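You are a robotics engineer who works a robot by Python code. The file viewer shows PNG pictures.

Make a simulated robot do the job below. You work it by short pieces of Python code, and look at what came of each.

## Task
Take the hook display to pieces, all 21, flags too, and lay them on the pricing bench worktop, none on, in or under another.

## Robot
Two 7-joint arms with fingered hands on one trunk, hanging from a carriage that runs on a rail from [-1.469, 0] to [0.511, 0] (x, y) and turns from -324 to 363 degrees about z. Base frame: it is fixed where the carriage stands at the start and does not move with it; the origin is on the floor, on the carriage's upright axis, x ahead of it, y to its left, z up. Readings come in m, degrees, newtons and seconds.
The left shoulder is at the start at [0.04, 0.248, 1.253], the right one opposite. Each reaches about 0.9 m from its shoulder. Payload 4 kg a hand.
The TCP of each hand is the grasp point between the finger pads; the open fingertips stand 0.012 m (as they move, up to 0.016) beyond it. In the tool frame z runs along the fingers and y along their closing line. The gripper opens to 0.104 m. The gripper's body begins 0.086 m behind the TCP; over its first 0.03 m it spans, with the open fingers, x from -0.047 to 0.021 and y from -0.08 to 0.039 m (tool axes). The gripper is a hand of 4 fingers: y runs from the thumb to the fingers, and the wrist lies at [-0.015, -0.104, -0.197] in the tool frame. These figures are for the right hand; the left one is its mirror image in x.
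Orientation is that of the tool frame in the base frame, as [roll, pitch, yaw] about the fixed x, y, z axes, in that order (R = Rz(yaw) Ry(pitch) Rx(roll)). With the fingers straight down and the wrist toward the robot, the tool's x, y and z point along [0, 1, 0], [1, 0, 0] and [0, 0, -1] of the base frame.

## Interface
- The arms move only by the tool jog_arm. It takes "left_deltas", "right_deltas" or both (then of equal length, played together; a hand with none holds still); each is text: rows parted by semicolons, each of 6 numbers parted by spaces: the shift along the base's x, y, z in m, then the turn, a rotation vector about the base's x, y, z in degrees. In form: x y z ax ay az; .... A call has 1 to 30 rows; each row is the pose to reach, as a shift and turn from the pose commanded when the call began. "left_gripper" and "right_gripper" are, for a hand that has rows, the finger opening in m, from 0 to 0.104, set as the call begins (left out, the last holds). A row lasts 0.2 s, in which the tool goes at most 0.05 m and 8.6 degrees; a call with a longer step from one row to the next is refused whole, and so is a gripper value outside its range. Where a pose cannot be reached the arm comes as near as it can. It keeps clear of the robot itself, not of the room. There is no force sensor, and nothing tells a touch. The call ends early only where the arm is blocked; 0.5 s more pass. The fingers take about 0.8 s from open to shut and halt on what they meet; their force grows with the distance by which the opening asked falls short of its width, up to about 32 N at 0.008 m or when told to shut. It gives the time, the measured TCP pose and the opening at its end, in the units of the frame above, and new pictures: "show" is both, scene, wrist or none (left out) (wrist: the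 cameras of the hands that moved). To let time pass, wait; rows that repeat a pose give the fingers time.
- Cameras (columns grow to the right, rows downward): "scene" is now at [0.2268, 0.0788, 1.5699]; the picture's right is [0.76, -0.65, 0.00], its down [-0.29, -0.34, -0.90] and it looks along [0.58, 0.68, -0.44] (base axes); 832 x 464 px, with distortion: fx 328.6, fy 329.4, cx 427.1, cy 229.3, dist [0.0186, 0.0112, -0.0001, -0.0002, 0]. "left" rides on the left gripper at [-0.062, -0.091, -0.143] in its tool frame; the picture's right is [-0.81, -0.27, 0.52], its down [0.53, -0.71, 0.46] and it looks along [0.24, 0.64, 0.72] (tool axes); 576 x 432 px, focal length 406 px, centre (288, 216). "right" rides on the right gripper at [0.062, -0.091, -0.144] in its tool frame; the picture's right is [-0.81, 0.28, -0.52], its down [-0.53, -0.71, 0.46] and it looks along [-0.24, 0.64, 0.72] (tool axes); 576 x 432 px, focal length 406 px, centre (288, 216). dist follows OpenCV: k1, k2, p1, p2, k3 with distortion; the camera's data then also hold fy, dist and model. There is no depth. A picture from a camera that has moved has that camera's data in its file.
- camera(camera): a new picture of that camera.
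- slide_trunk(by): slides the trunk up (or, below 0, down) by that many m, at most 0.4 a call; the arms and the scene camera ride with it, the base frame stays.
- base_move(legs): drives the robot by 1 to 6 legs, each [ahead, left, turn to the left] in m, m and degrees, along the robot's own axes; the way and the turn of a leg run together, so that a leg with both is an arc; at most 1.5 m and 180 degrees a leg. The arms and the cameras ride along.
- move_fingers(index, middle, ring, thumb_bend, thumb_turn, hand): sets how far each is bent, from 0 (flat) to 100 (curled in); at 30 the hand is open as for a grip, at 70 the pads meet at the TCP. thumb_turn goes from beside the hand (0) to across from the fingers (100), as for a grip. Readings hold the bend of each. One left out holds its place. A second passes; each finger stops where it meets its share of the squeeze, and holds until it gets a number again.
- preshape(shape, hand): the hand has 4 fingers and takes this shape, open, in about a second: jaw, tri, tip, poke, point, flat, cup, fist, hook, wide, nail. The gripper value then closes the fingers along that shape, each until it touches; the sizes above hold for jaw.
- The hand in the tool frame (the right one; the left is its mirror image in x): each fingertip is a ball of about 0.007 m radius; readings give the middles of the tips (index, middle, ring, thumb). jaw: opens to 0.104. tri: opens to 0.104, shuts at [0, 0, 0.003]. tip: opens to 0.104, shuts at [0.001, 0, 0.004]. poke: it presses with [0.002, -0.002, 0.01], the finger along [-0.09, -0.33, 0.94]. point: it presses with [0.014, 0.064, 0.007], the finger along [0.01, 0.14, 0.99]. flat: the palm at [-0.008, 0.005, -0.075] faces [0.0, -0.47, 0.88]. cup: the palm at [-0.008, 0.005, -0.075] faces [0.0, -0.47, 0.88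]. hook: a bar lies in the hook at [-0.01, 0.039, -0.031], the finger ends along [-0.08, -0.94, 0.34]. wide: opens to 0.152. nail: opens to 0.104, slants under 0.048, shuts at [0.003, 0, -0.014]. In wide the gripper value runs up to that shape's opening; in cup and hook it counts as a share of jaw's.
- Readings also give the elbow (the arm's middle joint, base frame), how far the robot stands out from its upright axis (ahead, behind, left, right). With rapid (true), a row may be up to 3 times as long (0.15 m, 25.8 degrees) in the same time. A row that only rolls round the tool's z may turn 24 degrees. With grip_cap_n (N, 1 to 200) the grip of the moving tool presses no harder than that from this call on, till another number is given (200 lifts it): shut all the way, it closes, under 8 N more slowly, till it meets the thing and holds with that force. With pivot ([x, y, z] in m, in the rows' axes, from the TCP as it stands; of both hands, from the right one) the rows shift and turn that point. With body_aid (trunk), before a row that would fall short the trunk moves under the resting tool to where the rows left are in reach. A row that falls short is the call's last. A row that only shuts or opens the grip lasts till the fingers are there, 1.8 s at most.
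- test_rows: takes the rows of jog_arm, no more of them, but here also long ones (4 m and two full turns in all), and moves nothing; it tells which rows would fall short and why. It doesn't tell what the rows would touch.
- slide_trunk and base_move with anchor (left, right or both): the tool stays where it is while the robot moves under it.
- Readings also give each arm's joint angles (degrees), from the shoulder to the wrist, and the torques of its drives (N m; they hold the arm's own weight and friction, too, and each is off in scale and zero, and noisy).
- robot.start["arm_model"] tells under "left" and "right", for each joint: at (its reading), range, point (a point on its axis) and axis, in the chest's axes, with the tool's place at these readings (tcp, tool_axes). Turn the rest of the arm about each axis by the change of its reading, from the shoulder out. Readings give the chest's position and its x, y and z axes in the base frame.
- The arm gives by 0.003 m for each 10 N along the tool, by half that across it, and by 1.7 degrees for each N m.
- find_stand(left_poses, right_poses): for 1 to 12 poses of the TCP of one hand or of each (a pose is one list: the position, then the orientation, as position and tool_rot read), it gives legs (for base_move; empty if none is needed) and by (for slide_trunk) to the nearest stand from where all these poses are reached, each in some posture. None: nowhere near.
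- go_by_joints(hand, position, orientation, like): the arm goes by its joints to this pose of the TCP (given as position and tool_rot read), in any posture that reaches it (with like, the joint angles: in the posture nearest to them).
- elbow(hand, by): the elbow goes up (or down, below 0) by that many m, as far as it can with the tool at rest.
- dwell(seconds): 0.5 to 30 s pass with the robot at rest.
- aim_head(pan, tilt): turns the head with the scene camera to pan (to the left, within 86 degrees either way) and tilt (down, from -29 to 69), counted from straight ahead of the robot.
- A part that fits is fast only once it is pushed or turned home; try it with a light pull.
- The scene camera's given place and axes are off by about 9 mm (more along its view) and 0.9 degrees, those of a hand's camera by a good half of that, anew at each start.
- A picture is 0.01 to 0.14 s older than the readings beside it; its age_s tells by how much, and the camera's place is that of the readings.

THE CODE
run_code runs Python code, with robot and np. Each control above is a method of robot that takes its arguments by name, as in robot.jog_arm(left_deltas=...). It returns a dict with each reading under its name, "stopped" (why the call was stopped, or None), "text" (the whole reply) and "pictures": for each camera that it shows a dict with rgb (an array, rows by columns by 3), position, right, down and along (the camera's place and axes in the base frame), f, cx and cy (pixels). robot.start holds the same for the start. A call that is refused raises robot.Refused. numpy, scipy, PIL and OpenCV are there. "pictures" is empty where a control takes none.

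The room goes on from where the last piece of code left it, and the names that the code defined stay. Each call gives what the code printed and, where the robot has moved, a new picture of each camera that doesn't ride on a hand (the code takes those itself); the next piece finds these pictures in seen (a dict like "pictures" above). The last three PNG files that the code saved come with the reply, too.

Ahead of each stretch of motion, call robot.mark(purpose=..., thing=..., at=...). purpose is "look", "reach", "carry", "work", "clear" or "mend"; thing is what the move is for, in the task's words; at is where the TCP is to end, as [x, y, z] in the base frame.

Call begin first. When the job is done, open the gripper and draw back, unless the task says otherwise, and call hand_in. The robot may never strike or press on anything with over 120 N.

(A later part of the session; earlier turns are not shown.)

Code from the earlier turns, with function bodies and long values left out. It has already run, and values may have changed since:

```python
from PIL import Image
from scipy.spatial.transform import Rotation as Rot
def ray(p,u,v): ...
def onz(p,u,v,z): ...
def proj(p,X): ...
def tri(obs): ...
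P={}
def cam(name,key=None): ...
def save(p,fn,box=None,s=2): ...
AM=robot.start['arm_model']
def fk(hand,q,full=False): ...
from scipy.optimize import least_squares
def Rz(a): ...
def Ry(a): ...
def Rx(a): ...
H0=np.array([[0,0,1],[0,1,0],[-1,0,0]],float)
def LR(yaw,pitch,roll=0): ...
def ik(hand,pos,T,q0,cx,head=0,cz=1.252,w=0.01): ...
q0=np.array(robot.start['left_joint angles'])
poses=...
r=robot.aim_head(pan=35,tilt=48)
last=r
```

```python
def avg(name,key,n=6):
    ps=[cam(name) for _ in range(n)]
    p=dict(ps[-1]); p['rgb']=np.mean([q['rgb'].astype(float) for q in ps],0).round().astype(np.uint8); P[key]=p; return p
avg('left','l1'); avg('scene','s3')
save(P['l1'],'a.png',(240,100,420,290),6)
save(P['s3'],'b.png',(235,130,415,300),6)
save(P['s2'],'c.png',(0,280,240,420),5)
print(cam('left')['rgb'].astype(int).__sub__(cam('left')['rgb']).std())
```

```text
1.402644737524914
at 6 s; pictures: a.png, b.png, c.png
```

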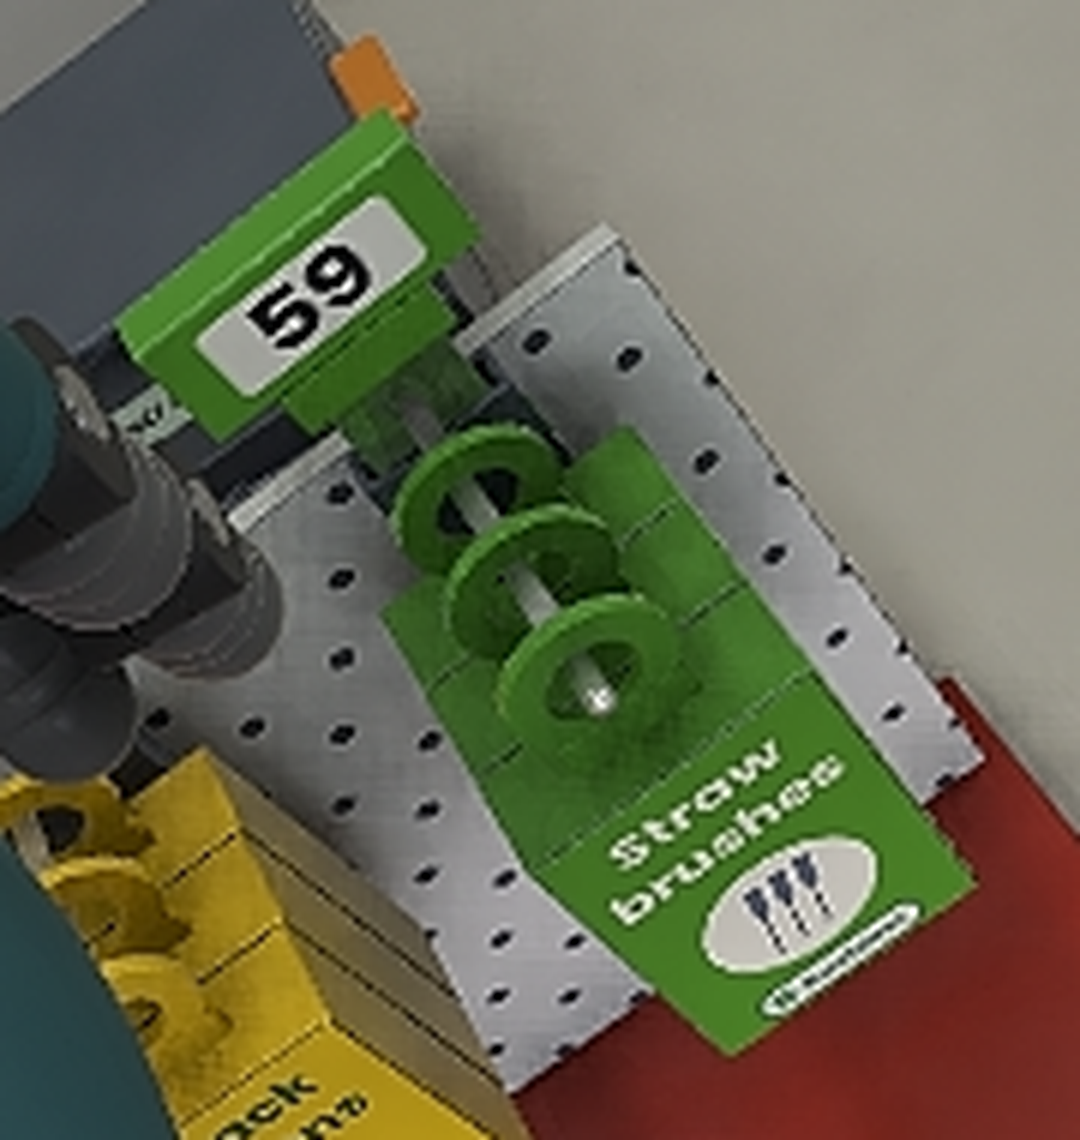

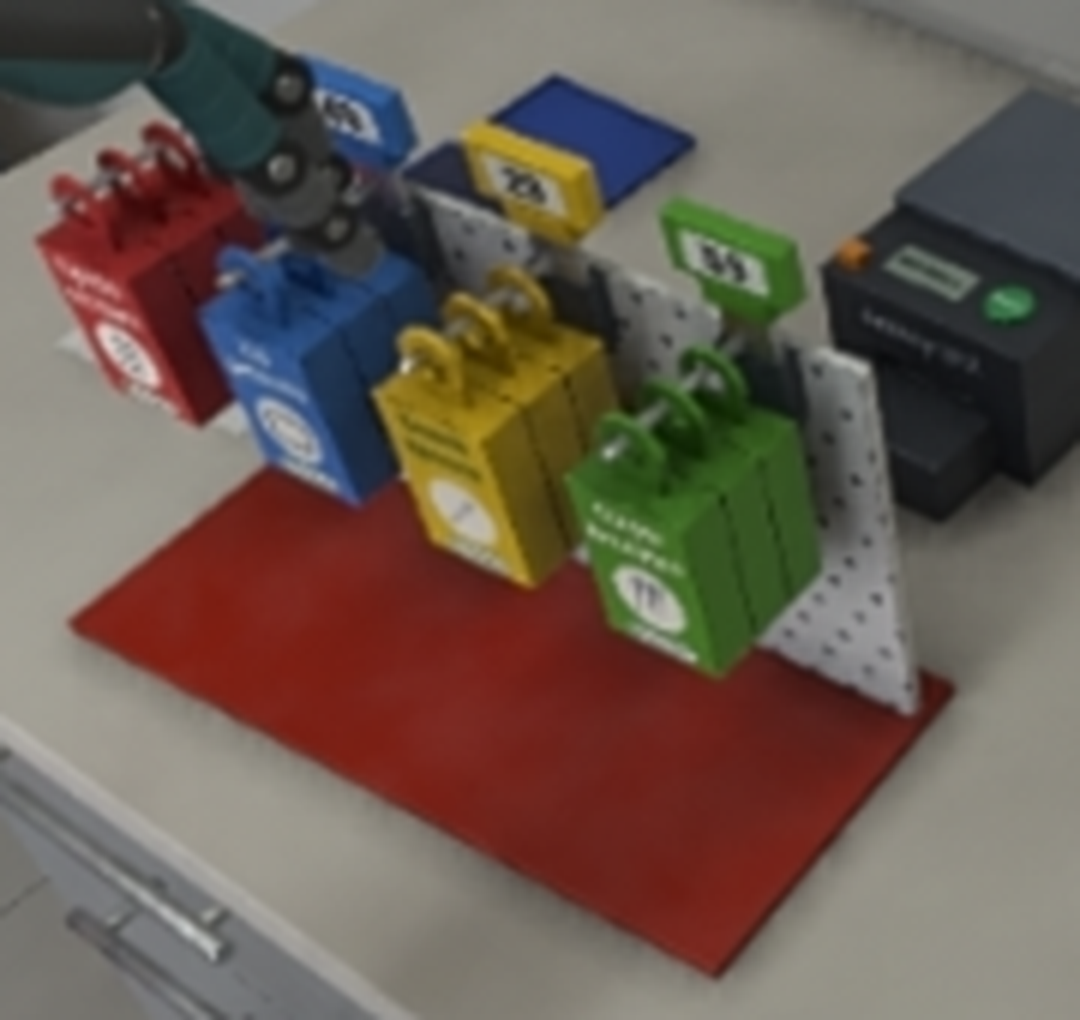

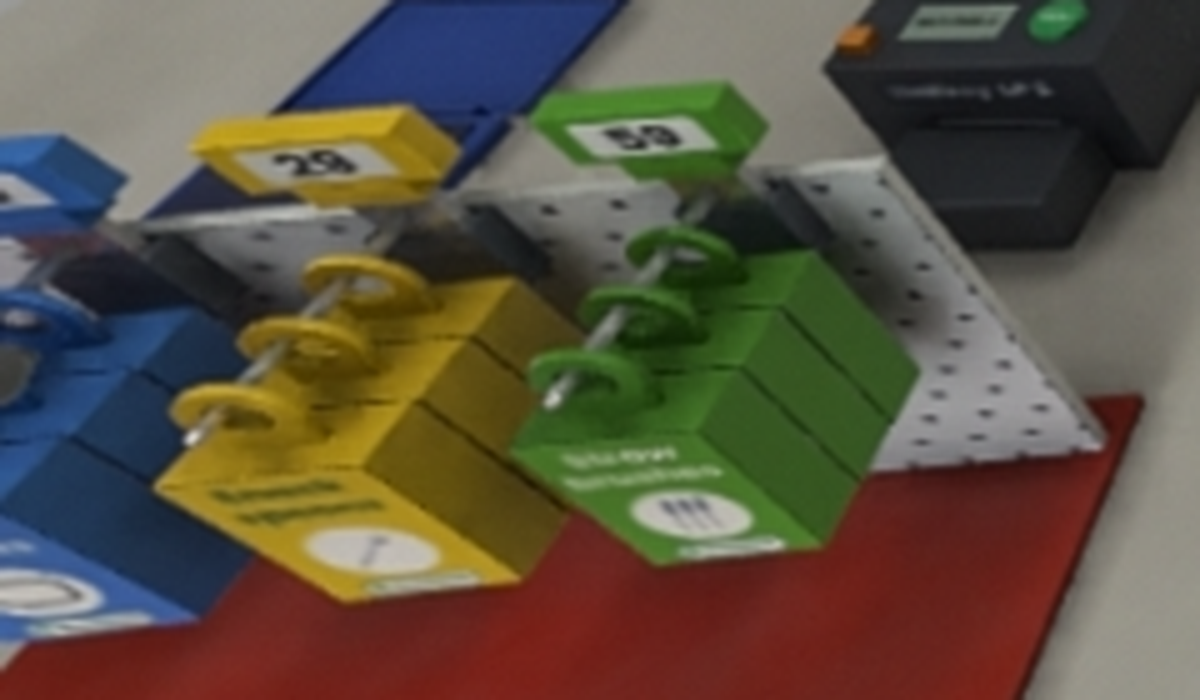

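```python
CAL={'l':np.zeros(6),'s':np.zeros(6),'r':np.zeros(6)}
SIG={'l':(0.003,0.3),'s':(0.006,0.6),'r':(0.003,0.3)}
def corr(p,c):
    M=np.stack([p['right'],p['down'],p['along']],1)
    U,_,Vt=np.linalg.svd(M);M=U@Vt
    M2=M@Rot.from_rotvec(np.radians(c[3:])).as_matrix()
    q=dict(p);q['position']=np.array(p['position'])+M@c[:3];q['right'],q['down'],q['along']=M2.T
    return q
def C(key): return corr(P[key],CAL[key[0]])
OBS=[]
def add(key,x0,y0,s,**pts):
    for n,(u,v) in pts.items(): OBS.append((key,n,x0+u/s,y0+v/s))
add('l1',240,100,6,gTL=(527,868),gTR=(815,675),gBR=(977,882),gBL=(732,1056),gKR=(631,425),gtip=(600,697),gfL=(132,357),gfR=(405,135),gfbR=(480,236),gfkR=(385,107),bTR=(620,238),bBR=(985,763),fKR=(955,677),g59=(310,298),yTR=(331,1022),yKR=(203,747))
add('l1',0,0,2,fFR=(955,626),yBR=(662,594),yBL=(587,645),rtip=(232,765),rTL=(235,795),rBR=(406,770),rBL=(345,814))
add('s3',235,130,6,gTL=(568,480),gTR=(678,527),gBR=(718,675),gtip=(608,455),gfL=(662,212),gfR=(775,248),bTR=(865,367),bBR=(912,712),fKR=(955,688),fFR=(718,972),fFL=(70,625),g59=(724,265),y29=(523,185),yTL=(374,393),yTR=(478,437),yBR=(533,587),rTL=(38,242),rBR=(195,422),bTL=(200,317),blBR=(358,503),ytip=(405,367))
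add('s2',0,280,5,gTL=(510,452),gTR=(703,432),gBR=(823,548),gBL=(655,565),gKR=(812,251),gtip=(552,402),gfL=(530,115),gfR=(718,105),gfkR=(728,83),gfbR=(742,152),bTR=(885,162),bBR=(1103,442),fKR=(1143,397),g59=(643,137),y29=(315,162),yTL=(155,487),yTR=(362,465),yBR=(520,580),yBL=(343,602),yKR=(515,278),ytip=(193,438),blBR=(203,617))
add('s2',0,0,1.5,fFR=(288,674))
add('l0',0,0,2,fFR=(654,168),fKR=(593,99),gBL=(513,109),gBR=(555,72),yBL=(441,173),yBR=(479,141),ytip=(388,72),y29=(345,16),b49=(272,83),r39=(203,149),rtip=(240,207),btip=(313,143),blBR=(407,200),bBR=(592,108))
add('s1',100,130,5,fFR=(944,606),fFL=(286,644),fKR=(1005,435),gBL=(790,410),gBR=(878,405),yBR=(712,416),y29=(622,146),b49=(450,154),r39=(268,158),g59=(793,143),ytip=(600,264),rTL=(205,320),rBL=(283,433),rBR=(374,429),blBR=(546,422),bTL=(386,313),bBR=(985,455),gtip=(773,257),btip=(420,272),rtip=(232,280))
add('s0',420,180,6,fFR=(753,908),fFL=(194,606),fKR=(900,753),gBL=(706,618),gBR=(800,658),yBR=(635,590),y29=(695,301),b49=(545,251),r39=(410,208),g59=(860,359),ytip=(620,402),gtip=(789,466),blBR=(487,520),rBR=(360,461),bTR=(945,450),bBR=(872,762))
add('r0',0,0,2,fFR=(63,58))
def bundle(verbose=True):
    names=sorted({n for k,n,u,v in OBS if sum(1 for o in OBS if o[1]==n)>1})
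    ob=[o for o in OBS if o[1] in names]
    X0=np.array([tri([(C(k),u,v) for k,m,u,v in ob if m==n])[0] for n in names])
    keys=sorted({o[0] for o in ob}); idx={n:i for i,n in enumerate(names)}
    byk={k:(np.array([idx[o[1]] for o in ob if o[0]==k]),np.array([o[2:] for o in ob if o[0]==k])) for k in keys}
    def f(x):
        cs={c:x[6*i:6*i+6] for i,c in enumerate('lsr')}
        pk=x[18:18+6*len(keys)].reshape(-1,6); X=x[18+6*len(keys):].reshape(-1,3); res=[]
        for j,k in enumerate(keys):
            res.append((proj(corr(P[k],cs[k[0]]+pk[j]),X[byk[k][0]])-byk[k][1]).ravel()/0.6)
        for c in 'lsr': res+= [cs[c][:3]/SIG[c][0],cs[c][3:]/SIG[c][1]]
        res.append((pk/np.array([.0007]*3+[.1]*3)).ravel())
        return np.concatenate(res)
    s=least_squares(f,np.r_[CAL['l'],CAL['s'],CAL['r'],np.zeros(6*len(keys)),X0.ravel()],loss='soft_l1',x_scale='jac')
    for i,c in enumerate('lsr'): CAL[c]=s.x[6*i:6*i+6]
    X=s.x[18+6*len(keys):].reshape(-1,3)
    if verbose:
        print(CAL,'rms',np.sqrt(np.mean(s.fun**2))); print(dict(zip(keys,s.x[18:18+6*len(keys)].reshape(-1,6).round(4).tolist())))
    return dict(zip(names,X))
X=bundle()
d=X['fFL']-X['fFR'];print(np.degrees(np.arctan2(-d[0],d[1])));d=X['r39']-X['g59'];print(np.degrees(np.arctan2(-d[0],d[1])))
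YAW=np.degrees(np.arctan2(-d[0],d[1]))
for n in X: print(n,X[n],Rz(-YAW)@(X[n]-X['bTR']*[1,1,0]))
```

```text
{'l': array([-0.0003, -0.0016, -0.0008,  0.4158, -0.1002, -0.0495]), 's': array([-0.0092,  0.0073, -0.0068,  0.304 ,  0.001 ,  0.2823]), 'r': array([-0.002 ,  0.0019, -0.0004, -0.1823, -0.2811, -0.2525])} rms 0.5428994053964922
{'l0': [0.0001, -0.0001, -0.0001, 0.0059, 0.0291, 0.05], 'l1': [-0.0001, -0.0, 0.0, 0.0216, -0.0417, -0.058], 'r0': [-0.0001, 0.0001, -0.0, -0.0176, -0.0234, -0.022], 's0': [-0.0, -0.0, -0.0, 0.0001, 0.0039, -0.0172], 's1': [-0.0001, -0.0001, 0.0, 0.0627, -0.0159, -0.0119], 's2': [-0.0002, 0.0001, 0.0001, -0.0384, -0.0104, 0.0014], 's3': [0.0003, 0.0, -0.0001, -0.0098, 0.0228, 0.0368]}
4.453177054994447
5.034245982145833
b49 [1.0291 0.6282 1.131 ] [-0.0124  0.2124  1.131 ]
bBR [1.0577 0.4181 0.9081] [-0.0023  0.0005  0.9081]
bTL [0.9602 0.6469 1.0757] [-0.0795  0.237   1.0757]
bTR [1.0601 0.4178 1.0892] [0.     0.     1.0892]
blBR [0.9646 0.5992 1.0042] [-0.0793  0.1891  1.0042]
btip [0.963  0.6214 1.0979] [-0.0789  0.2114  1.0979]
fFL [0.8979 0.7482 0.9023] [-0.1326  0.3434  0.9023]
fFR [0.9249 0.4024 0.902 ] [-0.1361 -0.0035  0.902 ]
fKR [1.0807 0.4139 0.9044] [ 0.0201 -0.0057  0.9044]
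g59 [1.042  0.4576 1.13  ] [-0.0145  0.0412  1.13  ]
gBL [0.9723 0.4749 1.0059] [-0.0825  0.0646  1.0059]
gBR [0.9763 0.427  1.0064] [-0.0827  0.0165  1.0064]
gKR [1.0361 0.4318 1.0769] [-0.0227  0.0161  1.0769]
gTL [0.9739 0.4758 1.0777] [-0.0808  0.0654  1.0777]
gTR [0.9775 0.4274 1.0762] [-0.0815  0.0168  1.0762]
gfL [1.0416 0.4824 1.1409] [-0.0128  0.066   1.1409]
gfR [1.0452 0.4331 1.1415] [-0.0135  0.0165  1.1415]
gfbR [1.0413 0.433  1.122 ] [-0.0174  0.0168  1.122 ]
gfkR [1.0522 0.4335 1.1421] [-0.0066  0.0164  1.1421]
gtip [0.9746 0.4512 1.1012] [-0.0822  0.0408  1.1012]
r39 [1.0196 0.7125 1.1316] [-0.0145  0.2972  1.1316]
rBL [0.9515 0.7281 1.0063] [-0.081   0.3186  1.0063]
rBR [0.9562 0.6835 1.0062] [-0.0802  0.2738  1.0062]
rTL [0.9544 0.7326 1.0755] [-0.0777  0.3229  1.0755]
rtip [0.9523 0.7044 1.1012] [-0.0823  0.295   1.1012]
y29 [1.0358 0.5435 1.1305] [-0.0132  0.1273  1.1305]
yBL [0.966  0.5601 1.0054] [-0.0813  0.15    1.0054]
yBR [0.9706 0.5141 1.0035] [-0.0808  0.1038  1.0035]
yKR [1.0299 0.5171 1.0764] [-0.0214  0.1016  1.0764]
yTL [0.9683 0.5645 1.0748] [-0.0786  0.1542  1.0748]
yTR [0.9703 0.5123 1.0774] [-0.0812  0.1021  1.0774]
ytip [0.9673 0.5355 1.1011] [-0.0822  0.1254  1.1011]
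at 6 s; pictures: none, as the robot has not moved
```

```python
ZT=0.899
p=C('s2')
for n,(u,v) in dict(cloth_bl=(755,488),cloth_fl=(806,692),sponge=(768,420),wall=(500,357),printer_fr=(322,493),printer_r=(347,470),printer_k=(386,398)).items(): print(n,onz(p,u/1.5,v/1.5,ZT))
p=C('s3')
for n,(u,v) in dict(edge1=(520,458),edge2=(349,333),corner=(165,198),cl=(657,352),cl2=(641,462)).items(): print(n,onz(p,u,v,ZT))
p=C('l1')
print('edge',onz(p,575,357,ZT),onz(p,420,431,ZT))
O=X['bTR']*[1,1,0]; YAW=4.8
def D(u,v,z): return O+Rz(YAW)@np.array([u,v,0])+[0,0,z]
def Di(Xb): return Rz(-YAW)@(np.array(Xb)-O)
def onu(p,px,py,u):
    o,d=ray(p,px,py); o=Di(o); d=Rz(-YAW)@d; return o+d*(u-o[0])/d[0]
def onv(p,px,py,v):
    o,d=ray(p,px,py); o=Di(o); d=Rz(-YAW)@d; return o+d*(v-o[1])/d[1]
for uu in (-0.008,-0.012): print('root',onu(p,240+412/6,100+405/6,uu))
print('root s2',onv(C('s2'),700/5,280+208/5,0.041),onv(C('s2'),552/5,280+402/5,0.041))
def interp(a,b,t):
    return a[0]*(1-t)+b[0]*t, Rot.from_rotvec(Rot.from_matrix(b[1]@a[1].T).as_rotvec()*t).as_matrix()@a[1]
def track(hand,a,b,q,n=5):
    mgs=[]
    for t in np.linspace(0,1,n+1)[1:]:
        pp,T=interp(a,b,t); q,e,ea,mg,el=ik(hand,pp,T,q,0.478); mgs.append(mg)
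    return q,round(e,4),round(ea,1),round(min(mgs)),el.round(2)
pre=(D(-0.13,0.041,1.04),LR(YAW,5))
res=track('left',(np.array(last['left_position']),LR(-90,90)),pre,np.array(last['left_joint angles'])); print(res); qp=res[0]
for yaw in (0,-45,-90):
    for xy in ((0.91,0.33),(0.91,0.1),(0.91,-0.08),(1.15,0.33),(1.15,0.1),(1.15,-0.08),(1.23,0.25)):
        res=track('left',pre,(np.array([*xy,0.91]),LR(yaw,95)),qp); print(yaw,xy,res[0].round(0),*res[1:])
```

```text
cloth_bl [ 1.1572 -0.1673  0.899 ]
cloth_fl [ 0.8999 -0.174   0.899 ]
sponge [ 1.2921 -0.2151  0.899 ]
wall [1.4626 0.2827 0.899 ]
printer_fr [1.1578 0.4819 0.899 ]
printer_r [1.1983 0.4637 0.899 ]
printer_k [1.353  0.4641 0.899 ]
edge1 [ 0.8514 -0.02    0.899 ]
edge2 [0.8496 0.3491 0.899 ]
corner [0.8555 1.0573 0.899 ]
cl [ 1.1584 -0.1676  0.899 ]
cl2 [ 0.9554 -0.1755  0.899 ]
edge [0.8512 0.3532 0.899 ] [0.8499 0.5123 0.899 ]
root [-0.008   0.0407  1.0942]
root [-0.012   0.0403  1.098 ]
root s2 [-0.0169  0.041   1.0975] [-0.082   0.041   1.1005]
(array([-25.1668,   0.017 ,  15.259 , 135.3642, -46.8728, -38.8718, 136.07  ]), np.float64(0.0), np.float64(0.0), 0, array([0.41, 0.26, 0.95]))
0 (0.91, 0.33) [  10.  -13.    4.  114.  -57. -113.   58.] 0.0 0.0 2 [0.6  0.18 0.95]
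0 (0.91, 0.1) [   4.  -23.  -23.  105.  -63. -115.   83.] 0.0178 9.4 0 [0.57 0.11 0.96]
0 (0.91, -0.08) [  12.  -23.  -41.   88.  -43. -115.  110.] 0.0399 21.3 0 [0.6  0.1  0.97]
0 (1.15, 0.33) [  55.   -2.   -1.   43.  -38. -102.   84.] 0.0 0.0 12 [0.8  0.24 1.09]
0 (1.15, 0.1) [ 74. -17. -53.  11.  15. -99. 113.] 0.0085 2.7 4 [0.81 0.13 1.18]
0 (1.15, -0.08) [ 77. -23. -90.  19.  56. -94. 130.] 0.0468 14.9 0 [0.8  0.09 1.19]
0 (1.23, 0.25) [ 73.  -6. -23.  11. -15. -86. 100.] 0.0261 8.1 9 [0.83 0.2  1.19]
-45 (0.91, 0.33) [  -2.    4.   -1.  128.  -25. -101.   35.] 0.0 0.0 3 [0.53 0.27 0.93]
-45 (0.91, 0.1) [   4.  -11.  -31.  115.  -48. -110.   52.] 0.0 0.0 1 [0.56 0.17 0.94]
-45 (0.91, -0.08) [  16.  -23.  -47.   88.  -45. -115.   73.] 0.0032 1.6 0 [0.62 0.1  0.98]
-45 (1.15, 0.33) [ 43.  22. -30.  74.   1. -91.  59.] 0.0 0.0 12 [0.75 0.36 1.05]
-45 (1.15, 0.1) [ 66.   8. -72.  59.  26. -94.  89.] 0.0001 0.0 10 [0.82 0.26 1.13]
-45 (1.15, -0.08) [ 75. -23. -90.  22.  42. -82.  95.] 0.0139 4.3 0 [0.8  0.09 1.18]
-45 (1.23, 0.25) [ 66.  10. -56.  37.  16. -78.  69.] 0.0 0.0 13 [0.82 0.28 1.14]
-90 (0.91, 0.33) [ -5.  72. -17. 132.  31. -65.  51.] 0.0 0.0 5 [0.54 0.55 1.14]
-90 (0.91, 0.1) [  7.  14. -35. 127. -10. -97.  33.] 0.0 0.0 0 [0.58 0.31 0.94]
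-90 (0.91, -0.08) [  42.    6.  -72.  105.    5. -105.   70.] 0.0 0.0 1 [0.74 0.25 1.02]
-90 (1.15, 0.33) [ 47.  43. -47.  81.  38. -63.  28.] 0.0 0.0 13 [0.72 0.45 1.09]
-90 (1.15, 0.1) [ 59.  22. -66.  77.  28. -73.  50.] 0.0 0.0 11 [0.79 0.34 1.1 ]
-90 (1.15, -0.08) [ 69.  -6. -79.  50.  31. -70.  60.] 0.0 0.0 10 [0.82 0.19 1.14]
-90 (1.23, 0.25) [ 59.  24. -52.  57.  34. -60.  25.] 0.0 0.0 14 [0.79 0.36 1.11]
at 6 s; pictures: none, as the robot has not moved
```

```python
def pose_of(r,h): return np.array(r[h+'_position']),Rot.from_euler('xyz',r[h+'_tool_rot'],degrees=True).as_matrix()
CMD={h:pose_of(last,h) for h in ('left','right')}
def plan(start,keys,win=0.4):
    # keys: (pos,R,vmax m/s[,wmax deg/s]); gives poses every 0.2 s on a rounded, eased path
    dt=0.01; seq=[start]; a=start
    for k in keys:
        b=(np.array(k[0],float),k[1]); v=k[2]; w=k[3] if len(k)>3 else 40.
        T=max(np.linalg.norm(b[0]-a[0])/v,np.degrees(Rot.from_matrix(b[1]@a[1].T).magnitude())/w,dt)
        n=int(np.ceil(T/dt)); seq+=[interp(a,b,(i+1)/n) for i in range(n)]; a=b
    pos=np.array([s[0] for s in seq]); q=Rot.from_matrix(np.array([s[1] for s in seq])).as_quat()
    for i in range(1,len(q)):
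        if q[i]@q[i-1]<0: q[i]*=-1
    A=np.c_[pos,q]; m=max(int(win/dt),1)
    A=np.r_[np.repeat(A[:1],m-1,0),A,np.repeat(A[-1:],m-1,0)]
    cs=np.cumsum(np.r_[np.zeros((1,7)),A],0); A=(cs[m:]-cs[:-m])/m
    n=max(int(np.ceil((len(A)-1)*dt/0.2-1e-6)),1)
    ts=np.linspace(0,len(A)-1,n+1)[1:]
    B=np.stack([np.interp(ts,np.arange(len(A)),A[:,j]) for j in range(7)],1)
    return [(b[:3],Rot.from_quat(b[3:]).as_matrix()) for b in B]
def rows(start,ps):
    return '; '.join(' '.join('%.5f'%x for x in np.r_[p-start[0],np.degrees(Rot.from_matrix(R@start[1].T).as_rotvec())]) for p,R in ps)
def status(r,h):
    p,R=pose_of(r,h)
    print(h,'t',r['t'],'pos',p,'err',((p-CMD[h][0])*1000).round(1),np.degrees(Rot.from_matrix(R@CMD[h][1].T).as_rotvec()).round(1),'w',r[h+'_gripper_width'],'q',np.round(r[h+'_joint angles']).tolist(),'elb',np.round(r[h+'_elbow'],2),'chest z',r['chest position'][2],'STOP' if r['stopped'] else '',r['stopped'] or '')
class Stop(Exception): pass
def play(h,ps,grip=None,quiet=False,**kw):
    global last
    while ps:
        part,ps=ps[:30],ps[30:]
        a={h+'_deltas':rows(CMD[h],part)}
        if grip is not None: a[h+'_gripper']=grip; grip=None
        r=robot.jog_arm(**a,**kw); last=r; CMD[h]=part[-1]
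        if not quiet or r['stopped']: status(r,h)
        if r['stopped'] or np.linalg.norm(np.array(r[h+'_position'])-CMD[h][0])>0.008:
            print(r['text']); raise Stop()
    return r
def go(h,keys,grip=None,win=0.4,**kw): return play(h,plan(CMD[h],keys,win),grip,**kw)
def test(h,keys,win=0.4):
    ps=plan(CMD[h],keys,win); print(len(ps),'rows',robot.test_rows(**{h+'_deltas':rows(CMD[h],ps[:30])})['text'][:700])
def grip(h,w,**kw): return play(h,[CMD[h]],w,**kw)
HV=dict(g=0.041,y=0.126,b=0.211,r=0.296)
TH=8
RG=LR(YAW,TH)
test('left',[(D(-0.125,HV['g'],1.05),RG,0.22)])
test('left',[(D(-0.125,HV['g'],1.05),RG,0.22),(D(-0.07,HV['g'],1.04),RG,0.22)])
```

```text
17 rows left hand would fall short: row 10, 11, 12, 13, 14, 15 (row 10: joint 4 at its end (1 is at the shoulder); short by 0.013 m and 9.0 degrees; another posture of the arm reaches the last pose; with body_aid the robot looks for a place from which the rows are in reach)
left fingertips at the last pose, as now bent (base frame): [[0.932, 0.506, 1.055], [0.93, 0.507, 1.038], [0.924, 0.507, 1.022], [0.939, 0.389, 1.049]]
19 rows left hand would fall short: row 10, 11, 12, 13, 14, 15, 16 (row 10: joint 4 at its end (1 is at the shoulder); short by 0.01 m and 7.0 degrees; another posture of the arm reaches the last pose; with body_aid the robot looks for a place from which the rows are in reach)
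left fingertips at the last pose, as now bent (base frame): [[0.986, 0.51, 1.045], [0.985, 0.511, 1.028], [0.978, 0.512, 1.012], [0.994, 0.393, 1.039]]
at 6 s; pictures: scene
```

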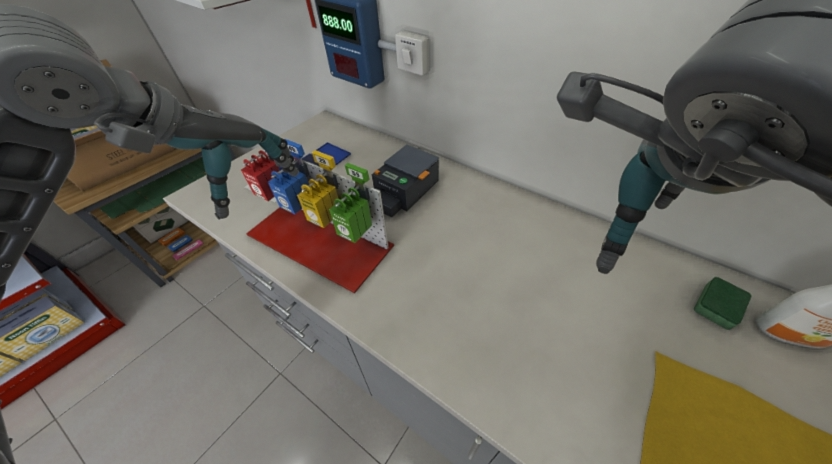

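```python
for q4 in (144,135,125,60,40,20):
    q=q0.copy();q[3]=q4; _,T,pts,_=fk('left',q,True); pw=fk('left',q)[0]+T@np.array([0.015,-0.104,-0.197]); print(q4,np.linalg.norm(pw-pts[1]).round(3))
def wd(ps,dz=0,h='left'):
    s=1 if h=='left' else -1
    sh=np.array([0.518,0.248*s,1.253+dz])
    return np.array([np.linalg.norm(p+R@np.array([0.015*s,-0.104,-0.197])-sh) for p,R in ps]).round(2)
for dz in (0,0.08,0.12):
    print(dz)
    for c in 'gr':
        print(c,wd(plan(CMD['left'],[(D(-0.125,HV[c],1.05),RG,0.22)]),dz))
    for xy in ((0.91,0.33),(0.91,0.1),(1.15,0.1),(1.15,-0.08),(1.23,0.25)):
        print(xy,wd(plan((D(-0.11,HV['g'],1.045),RG),[(np.array([*xy,0.93]),LR(-90,90+TH),0.22)]),dz))
```

```text
144 0.269
135 0.317
125 0.368
60 0.616
40 0.656
20 0.676
0
g [0.37 0.36 0.34 0.33 0.31 0.3  0.29 0.28 0.27 0.26 0.26 0.26 0.27 0.28 0.29 0.3  0.31]
r [0.37 0.37 0.37 0.36 0.36 0.36 0.37 0.37 0.37 0.38 0.38 0.39 0.4  0.41 0.42 0.43 0.44]
(0.91, 0.33) [0.32 0.32 0.31 0.31 0.3  0.3  0.3  0.3  0.29 0.29 0.29 0.3  0.3  0.3  0.31 0.31 0.32 0.32]
(0.91, 0.1) [0.32 0.31 0.3  0.29 0.29 0.28 0.28 0.27 0.27 0.27 0.27 0.28 0.29 0.3  0.31 0.33 0.35 0.35]
(1.15, 0.1) [0.32 0.32 0.33 0.33 0.33 0.34 0.35 0.36 0.37 0.39 0.4  0.43 0.45 0.47 0.5  0.53 0.56 0.57]
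(1.15, -0.08) [0.32 0.32 0.32 0.32 0.33 0.34 0.35 0.36 0.38 0.4  0.43 0.45 0.49 0.52 0.56 0.6  0.63 0.64]
(1.23, 0.25) [0.32 0.33 0.34 0.35 0.36 0.37 0.38 0.4  0.42 0.43 0.46 0.48 0.5  0.53 0.56 0.59 0.61 0.62]
0.08
g [0.35 0.34 0.33 0.32 0.31 0.3  0.29 0.29 0.29 0.29 0.3  0.3  0.32 0.33 0.34 0.36 0.36]
r [0.35 0.35 0.35 0.35 0.36 0.36 0.37 0.38 0.39 0.4  0.41 0.42 0.43 0.45 0.46 0.47 0.48]
(0.91, 0.33) [0.37 0.37 0.37 0.36 0.36 0.35 0.35 0.35 0.35 0.34 0.34 0.34 0.34 0.35 0.35 0.35 0.36 0.36]
(0.91, 0.1) [0.37 0.37 0.36 0.35 0.34 0.34 0.33 0.33 0.32 0.32 0.32 0.33 0.33 0.34 0.35 0.37 0.38 0.39]
(1.15, 0.1) [0.38 0.38 0.38 0.38 0.38 0.39 0.39 0.4  0.41 0.43 0.44 0.46 0.48 0.5  0.53 0.56 0.58 0.59]
(1.15, -0.08) [0.37 0.37 0.38 0.38 0.38 0.39 0.4  0.41 0.42 0.44 0.46 0.49 0.51 0.55 0.58 0.62 0.65 0.66]
(1.23, 0.25) [0.38 0.38 0.39 0.4  0.41 0.41 0.43 0.44 0.45 0.47 0.49 0.51 0.53 0.56 0.58 0.61 0.63 0.64]
0.12
g [0.34 0.33 0.32 0.32 0.31 0.31 0.3  0.3  0.31 0.31 0.32 0.33 0.34 0.36 0.37 0.39 0.39]
r [0.34 0.34 0.35 0.35 0.36 0.37 0.38 0.39 0.4  0.41 0.43 0.44 0.45 0.47 0.48 0.5  0.5 ]
(0.91, 0.33) [0.4  0.4  0.4  0.39 0.39 0.38 0.38 0.38 0.37 0.37 0.37 0.37 0.37 0.37 0.37 0.38 0.38 0.38]
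(0.91, 0.1) [0.4  0.4  0.39 0.38 0.38 0.37 0.36 0.36 0.35 0.35 0.35 0.35 0.36 0.37 0.38 0.39 0.41 0.41]
(1.15, 0.1) [0.41 0.41 0.41 0.41 0.41 0.42 0.42 0.43 0.44 0.45 0.46 0.48 0.5  0.52 0.55 0.57 0.6  0.6 ]
(1.15, -0.08) [0.41 0.41 0.41 0.41 0.41 0.42 0.42 0.43 0.45 0.46 0.48 0.51 0.53 0.56 0.6  0.64 0.66 0.67]
(1.23, 0.25) [0.41 0.41 0.42 0.43 0.43 0.44 0.45 0.46 0.48 0.49 0.51 0.53 0.55 0.57 0.6  0.63 0.65 0.66]
at 6 s; pictures: none, as the robot has not moved
```

```python
robot.mark(purpose='reach',thing='front red pack',at=D(-0.135,HV['r'],1.048).tolist())
r=robot.slide_trunk(by=0.08); last=r
r=robot.preshape(shape='tri',hand='left'); last=r
print(r['text'])
CMD={h:pose_of(last,h) for h in ('left','right')}
keys=[(D(-0.135,HV['r'],1.048),RG,0.22)]
print(wd(plan(CMD['left'],keys),0.08)); test('left',keys)
```

```text
t: 8.6
left_position: [0.8635, 0.4687, 1.296]
left_tool_rot: [179.9, 0.0, 89.7]
left_gripper_width: 0.1023
left_shape: tri
left_bend: [31.0, 30.0, 92.0, 30.0, 97.0]
left_fingertips: [[-0.0088, 0.0578, 0.003], [0.0092, 0.0593, 0.0044], [0.0243, -0.0074, -0.0502], [0.0002, -0.0605, 0.0016]]
left_joint angles: [-20.7, 72.0, 60.6, 123.7, 83.0, -96.6, 17.8]
left_joint torques: [4.95, 13.37, 7.15, 0.0, -0.2, 0.49, 0.02]
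left_elbow: [0.5116, 0.5667, 1.2585]
right_position: [1.0088, 0.016, 1.365]
right_tool_rot: [180.0, -0.1, 89.7]
right_gripper_width: 0.1033
right_shape: jaw
right_bend: [30.0, 30.0, 30.0, 30.0, 97.0]
right_fingertips: [[0.0066, 0.0585, 0.0028], [-0.011, 0.0594, 0.0042], [-0.0276, 0.0591, -0.0003], [-0.0003, -0.0593, 0.0021]]
right_joint angles: [114.7, 18.4, -83.1, 92.0, -101.6, 93.3, -107.4]
right_joint torques: [15.38, 1.67, 8.15, -5.13, -0.57, -0.11, 0.35]
right_elbow: [0.8036, -0.3222, 1.4705]
trunk travel left (down, up): [-0.455, 0.308]
robot x, y, heading: [0.4784, -0.0032, -0.1]
stands out: [0.606, 0.094, 0.633, 0.388]
chest position: [0.4789, -0.0003, 1.3321]
chest axes: [[1.0, -0.006, 0.0], [0.006, 1.0, 0.0], [0.0, 0.0, 1.0]]
head pan, tilt: [34.9, 47.9]
[0.37 0.37 0.36 0.36 0.36 0.36 0.36 0.37 0.38 0.38 0.4  0.41 0.42 0.44 0.46 0.47 0.47]
17 rows every row is in reach
left fingertips at the last pose, as now bent (base frame): [[0.901, 0.76, 1.055], [0.899, 0.761, 1.038], [0.849, 0.69, 1.03], [0.908, 0.642, 1.047]]
at 9 s; pictures: scene
```

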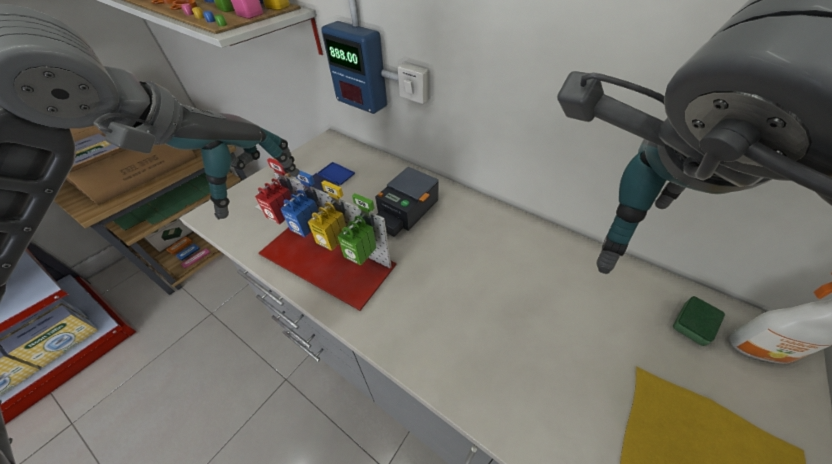

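```python
avg('left','l2',3); P['s4']=seen['scene']
go('left',keys,grip=0.072)
print(last['left_fingertips'])
save(avg('left','l3',3),'a.png'); avg('scene','s5',3); save(P['s5'],'b.png',(150,130,420,330),4); save(P['l2'],'c.png')
```

```text
left t 12.7 pos [0.9018 0.7034 1.0474] err [ 1.   2.  -0.6] [ 0.2 -0.2 -0.2] w 0.0738 q [-2.0, 3.0, 58.0, 102.0, 42.0, -24.0, 48.0] elb [0.52 0.29 1.01] chest z 1.3324  
[[-0.0086, 0.0432, 0.0037], [0.0092, 0.043, 0.0043], [0.025, -0.0066, -0.0562], [0.0006, -0.0443, 0.0033]]
at 13 s; pictures: scene, a.png, b.png, c.png
```

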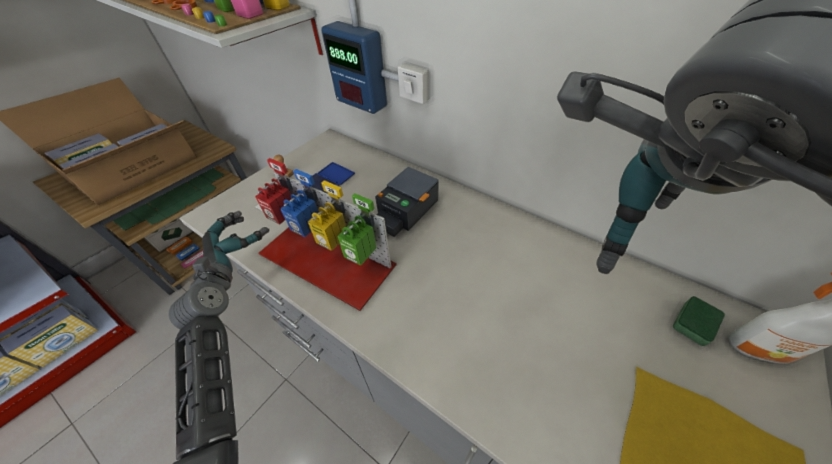

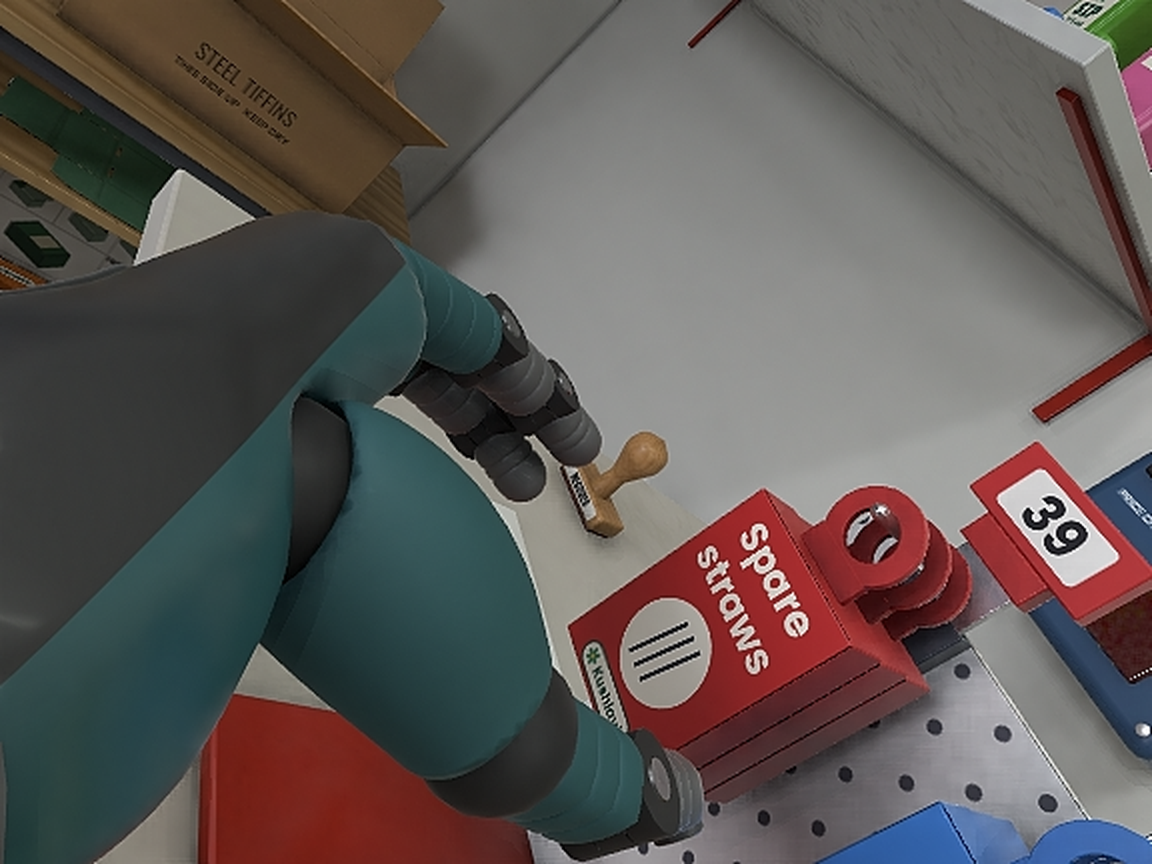

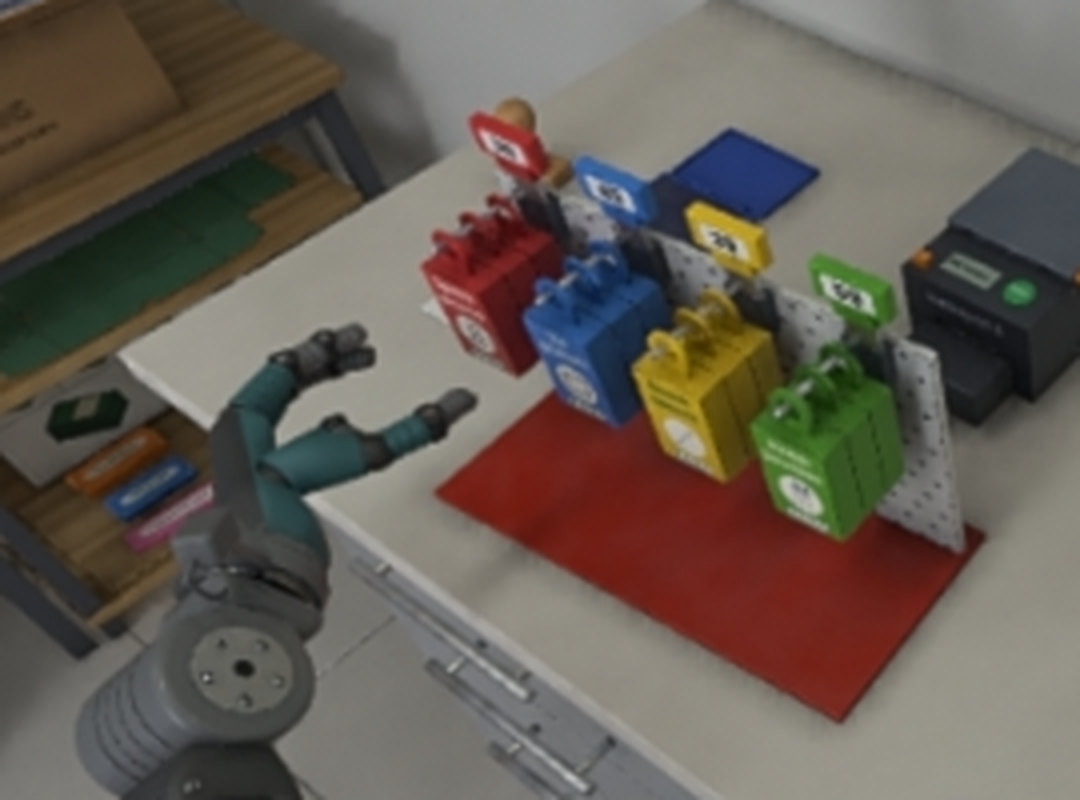

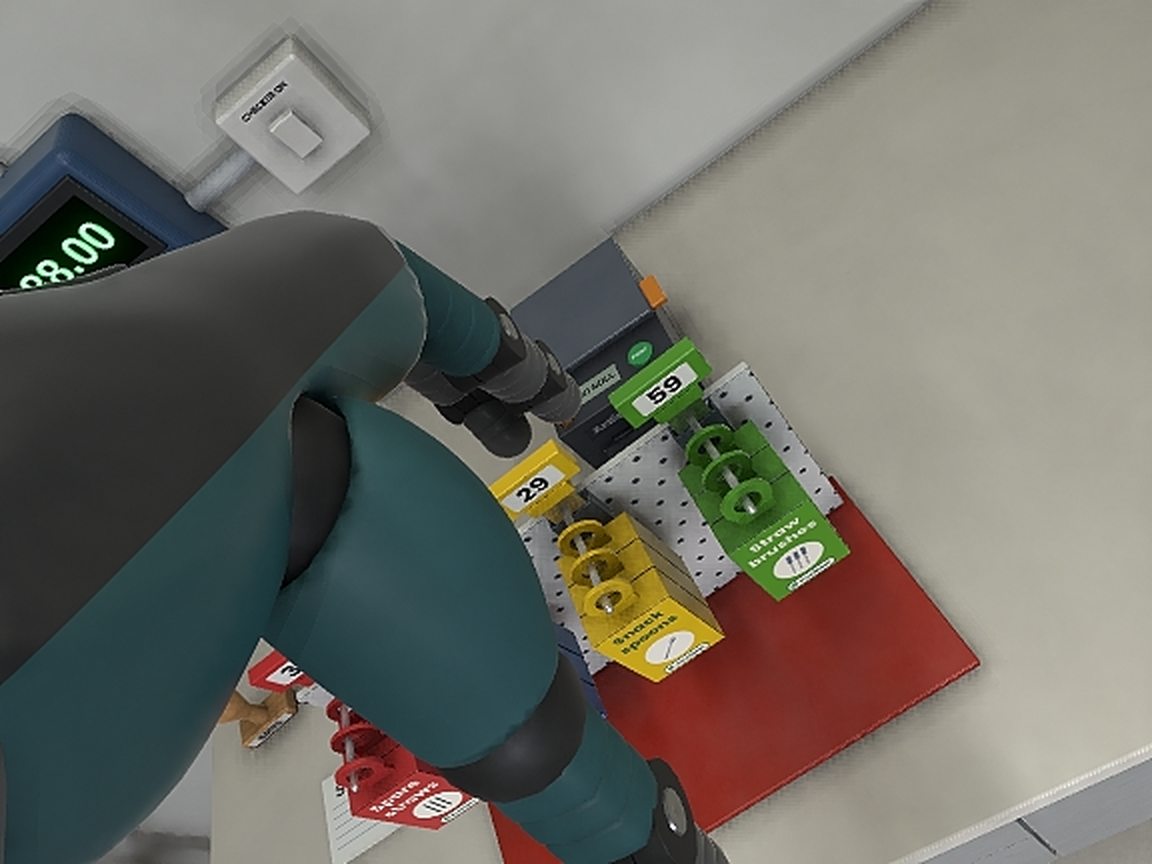

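```python
add('l3',0,0,2,rTL=(765,488),rTR=(851,645),rBL=(569,627),rtip=(881,512),r39=(1056,526),rKR=(930,689),bTL=(940,802),rfL=(1036,441),rfbL=(971,483),rfbR=(1084,625),fFL=(201,757) if False else (233,696))
OBS[:]=[o for o in OBS if not(o[0]=='l3' and o[1]=='fFL')]
add('l2',0,0,2,g59=(664,389),y29=(532,489),gtip=(752,510),ytip=(608,607),rtip=(353,787),gBR=(850,551),gBL=(780,601),gTL=(726,554),gTR=(803,504),gKR=(752,419),bTR=(748,367),bBR=(843,503),fKR=(836,476),fFR=(980,662),yBR=(724,636),yBL=(655,682),yTR=(662,598),yTL=(594,648),yKR=(625,511),gfL=(613,402),gfR=(693,346),gfbR=(712,371),gfkR=(686,337),rTL=(353,815),rBL=(436,829),rTR=(406,779))
add('s5',150,130,4,fFL=(436,493),fFR=(842,720),fKR=(986,536),bTR=(935,352),bBR=(962,553),gBR=(842,540),gTL=(751,423),yBR=(722,481),yTL=(633,371),blBR=(620,427),bTL=(523,317),rBR=(517,376),rTL=(421,266),g59=(846,295),y29=(720,242),b49=(609,195),r39=(502,149),gtip=(778,412),ytip=(656,357),rfL=(470,120))
X=bundle()
for n in X: print(n,X[n],Di(X[n]))
from PIL import ImageDraw
def overlay(p,fn,pts=(),segs=(),box=None,s=2,rad=None):
    im=Image.fromarray(p['rgb']); x0,y0=(box[:2] if box else (0,0))
    if box: im=im.crop(box)
    im=im.resize((int(im.width*s),int(im.height*s)),Image.LANCZOS); d=ImageDraw.Draw(im)
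    for X_ in pts:
        u,v=(proj(p,X_)[0]-[x0,y0])*s; rr=3 if rad is None else rad*p['f']/((X_-p['position'])@p['along'])*s
        d.ellipse([u-rr,v-rr,u+rr,v+rr],outline=(255,0,255))
    for a,b in segs:
        uv=(proj(p,np.linspace(a,b,6))-[x0,y0])*s; d.line([tuple(x) for x in uv],fill=(0,255,255))
    im.save(fn)
def tips(r,h='left'):
    p,R=pose_of(r,h); return [p+R@np.array(t) for t in r[h+'_fingertips']]
overlay(C('l3'),'a.png',tips(last),box=(220,190,400,432),s=4,rad=0.007)
save(P['l3'],'b.png',(380,200,576,380),6)
```

```text
{'l': array([-0.0029,  0.0002, -0.0024,  0.427 , -0.1717, -0.1563]), 's': array([-0.0089,  0.0044, -0.009 ,  0.3196, -0.1945,  0.2529]), 'r': array([-0.0023,  0.001 , -0.0008, -0.0698, -0.4323, -0.184 ])} rms 0.903448992579609
{'l0': [0.0001, -0.0001, -0.0001, 0.0257, 0.0322, 0.0459], 'l1': [-0.0012, -0.0006, -0.0007, 0.0735, -0.1057, 0.0017], 'l2': [0.0007, 0.0005, 0.0006, -0.0509, 0.0335, -0.0571], 'l3': [-0.0001, 0.0001, 0.0001, -0.0115, -0.0064, -0.0093], 'r0': [-0.0001, 0.0001, -0.0, -0.0076, -0.0285, -0.0177], 's0': [-0.0001, -0.0001, -0.0, 0.0162, -0.0059, -0.0169], 's1': [-0.0001, 0.0, 0.0, 0.0077, -0.0048, -0.0298], 's2': [-0.0003, 0.0001, 0.0002, -0.0347, -0.0148, 0.0141], 's3': [0.0002, -0.0, -0.0001, 0.0075, 0.0153, 0.0268], 's5': [0.0001, -0.0, -0.0001, 0.0095, 0.0051, 0.0119]}
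b49 [1.0275 0.6316 1.1337] [-0.0146  0.2158  1.1337]
bBR [1.0583 0.422  0.9096] [-0.0014  0.0043  0.9096]
bTL [0.9594 0.6507 1.08  ] [-0.0809  0.2405  1.08  ]
bTR [1.0607 0.4215 1.0911] [0.0009 0.0037 1.0911]
blBR [0.9644 0.6033 1.0065] [-0.0799  0.1929  1.0065]
btip [0.9628 0.6256 1.1001] [-0.0796  0.2152  1.1001]
fFL [0.8972 0.7529 0.9046] [-0.1343  0.3476  0.9046]
fFR [0.9252 0.4057 0.9039] [-0.1355 -0.0007  0.9039]
fKR [1.0808 0.4172 0.9069] [ 0.0205 -0.0023  0.9069]
g59 [1.0426 0.4613 1.1325] [-0.0138  0.0448  1.1325]
gBL [0.9723 0.4785 1.0081] [-0.0825  0.0679  1.0081]
gBR [0.977  0.4308 1.0082] [-0.0818  0.0199  1.0082]
gKR [1.0367 0.4353 1.0794] [-0.0219  0.0194  1.0794]
gTL [0.9744 0.48   1.0797] [-0.0802  0.0691  1.0797]
gTR [0.9788 0.4323 1.0769] [-0.0799  0.0213  1.0769]
gfL [1.0423 0.486  1.1438] [-0.0121  0.0695  1.1438]
gfR [1.046  0.4369 1.1438] [-0.0124  0.0202  1.1438]
gfbR [1.0422 0.4367 1.1243] [-0.0163  0.0204  1.1243]
gfkR [1.0531 0.4374 1.1443] [-0.0053  0.0202  1.1443]
gtip [0.975  0.455  1.1032] [-0.0818  0.0442  1.1032]
r39 [1.0209 0.7172 1.133 ] [-0.014   0.3016  1.133 ]
rBL [0.9524 0.7351 1.0067] [-0.0808  0.3252  1.0067]
rBR [0.956  0.6881 1.0087] [-0.0811  0.2781  1.0087]
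rTL [0.9523 0.7353 1.0802] [-0.0809  0.3254  1.0802]
rTR [0.9503 0.6846 1.0815] [-0.0871  0.2751  1.0815]
rfL [1.0208 0.743  1.1441] [-0.0119  0.3274  1.1441]
rtip [0.9536 0.7109 1.1027] [-0.0817  0.301   1.1027]
y29 [1.0354 0.5471 1.133 ] [-0.0139  0.1309  1.133 ]
yBL [0.9662 0.5646 1.0075] [-0.0813  0.1542  1.0075]
yBR [0.9704 0.5174 1.0064] [-0.0811  0.1068  1.0064]
yKR [1.0302 0.5211 1.0789] [-0.0212  0.1054  1.0789]
yTL [0.9658 0.5638 1.0809] [-0.0818  0.1534  1.0809]
yTR [0.972  0.5187 1.0779] [-0.0794  0.108   1.0779]
ytip [0.9682 0.54   1.1032] [-0.0814  0.1295  1.1032]
at 13 s; pictures: a.png, b.png
```

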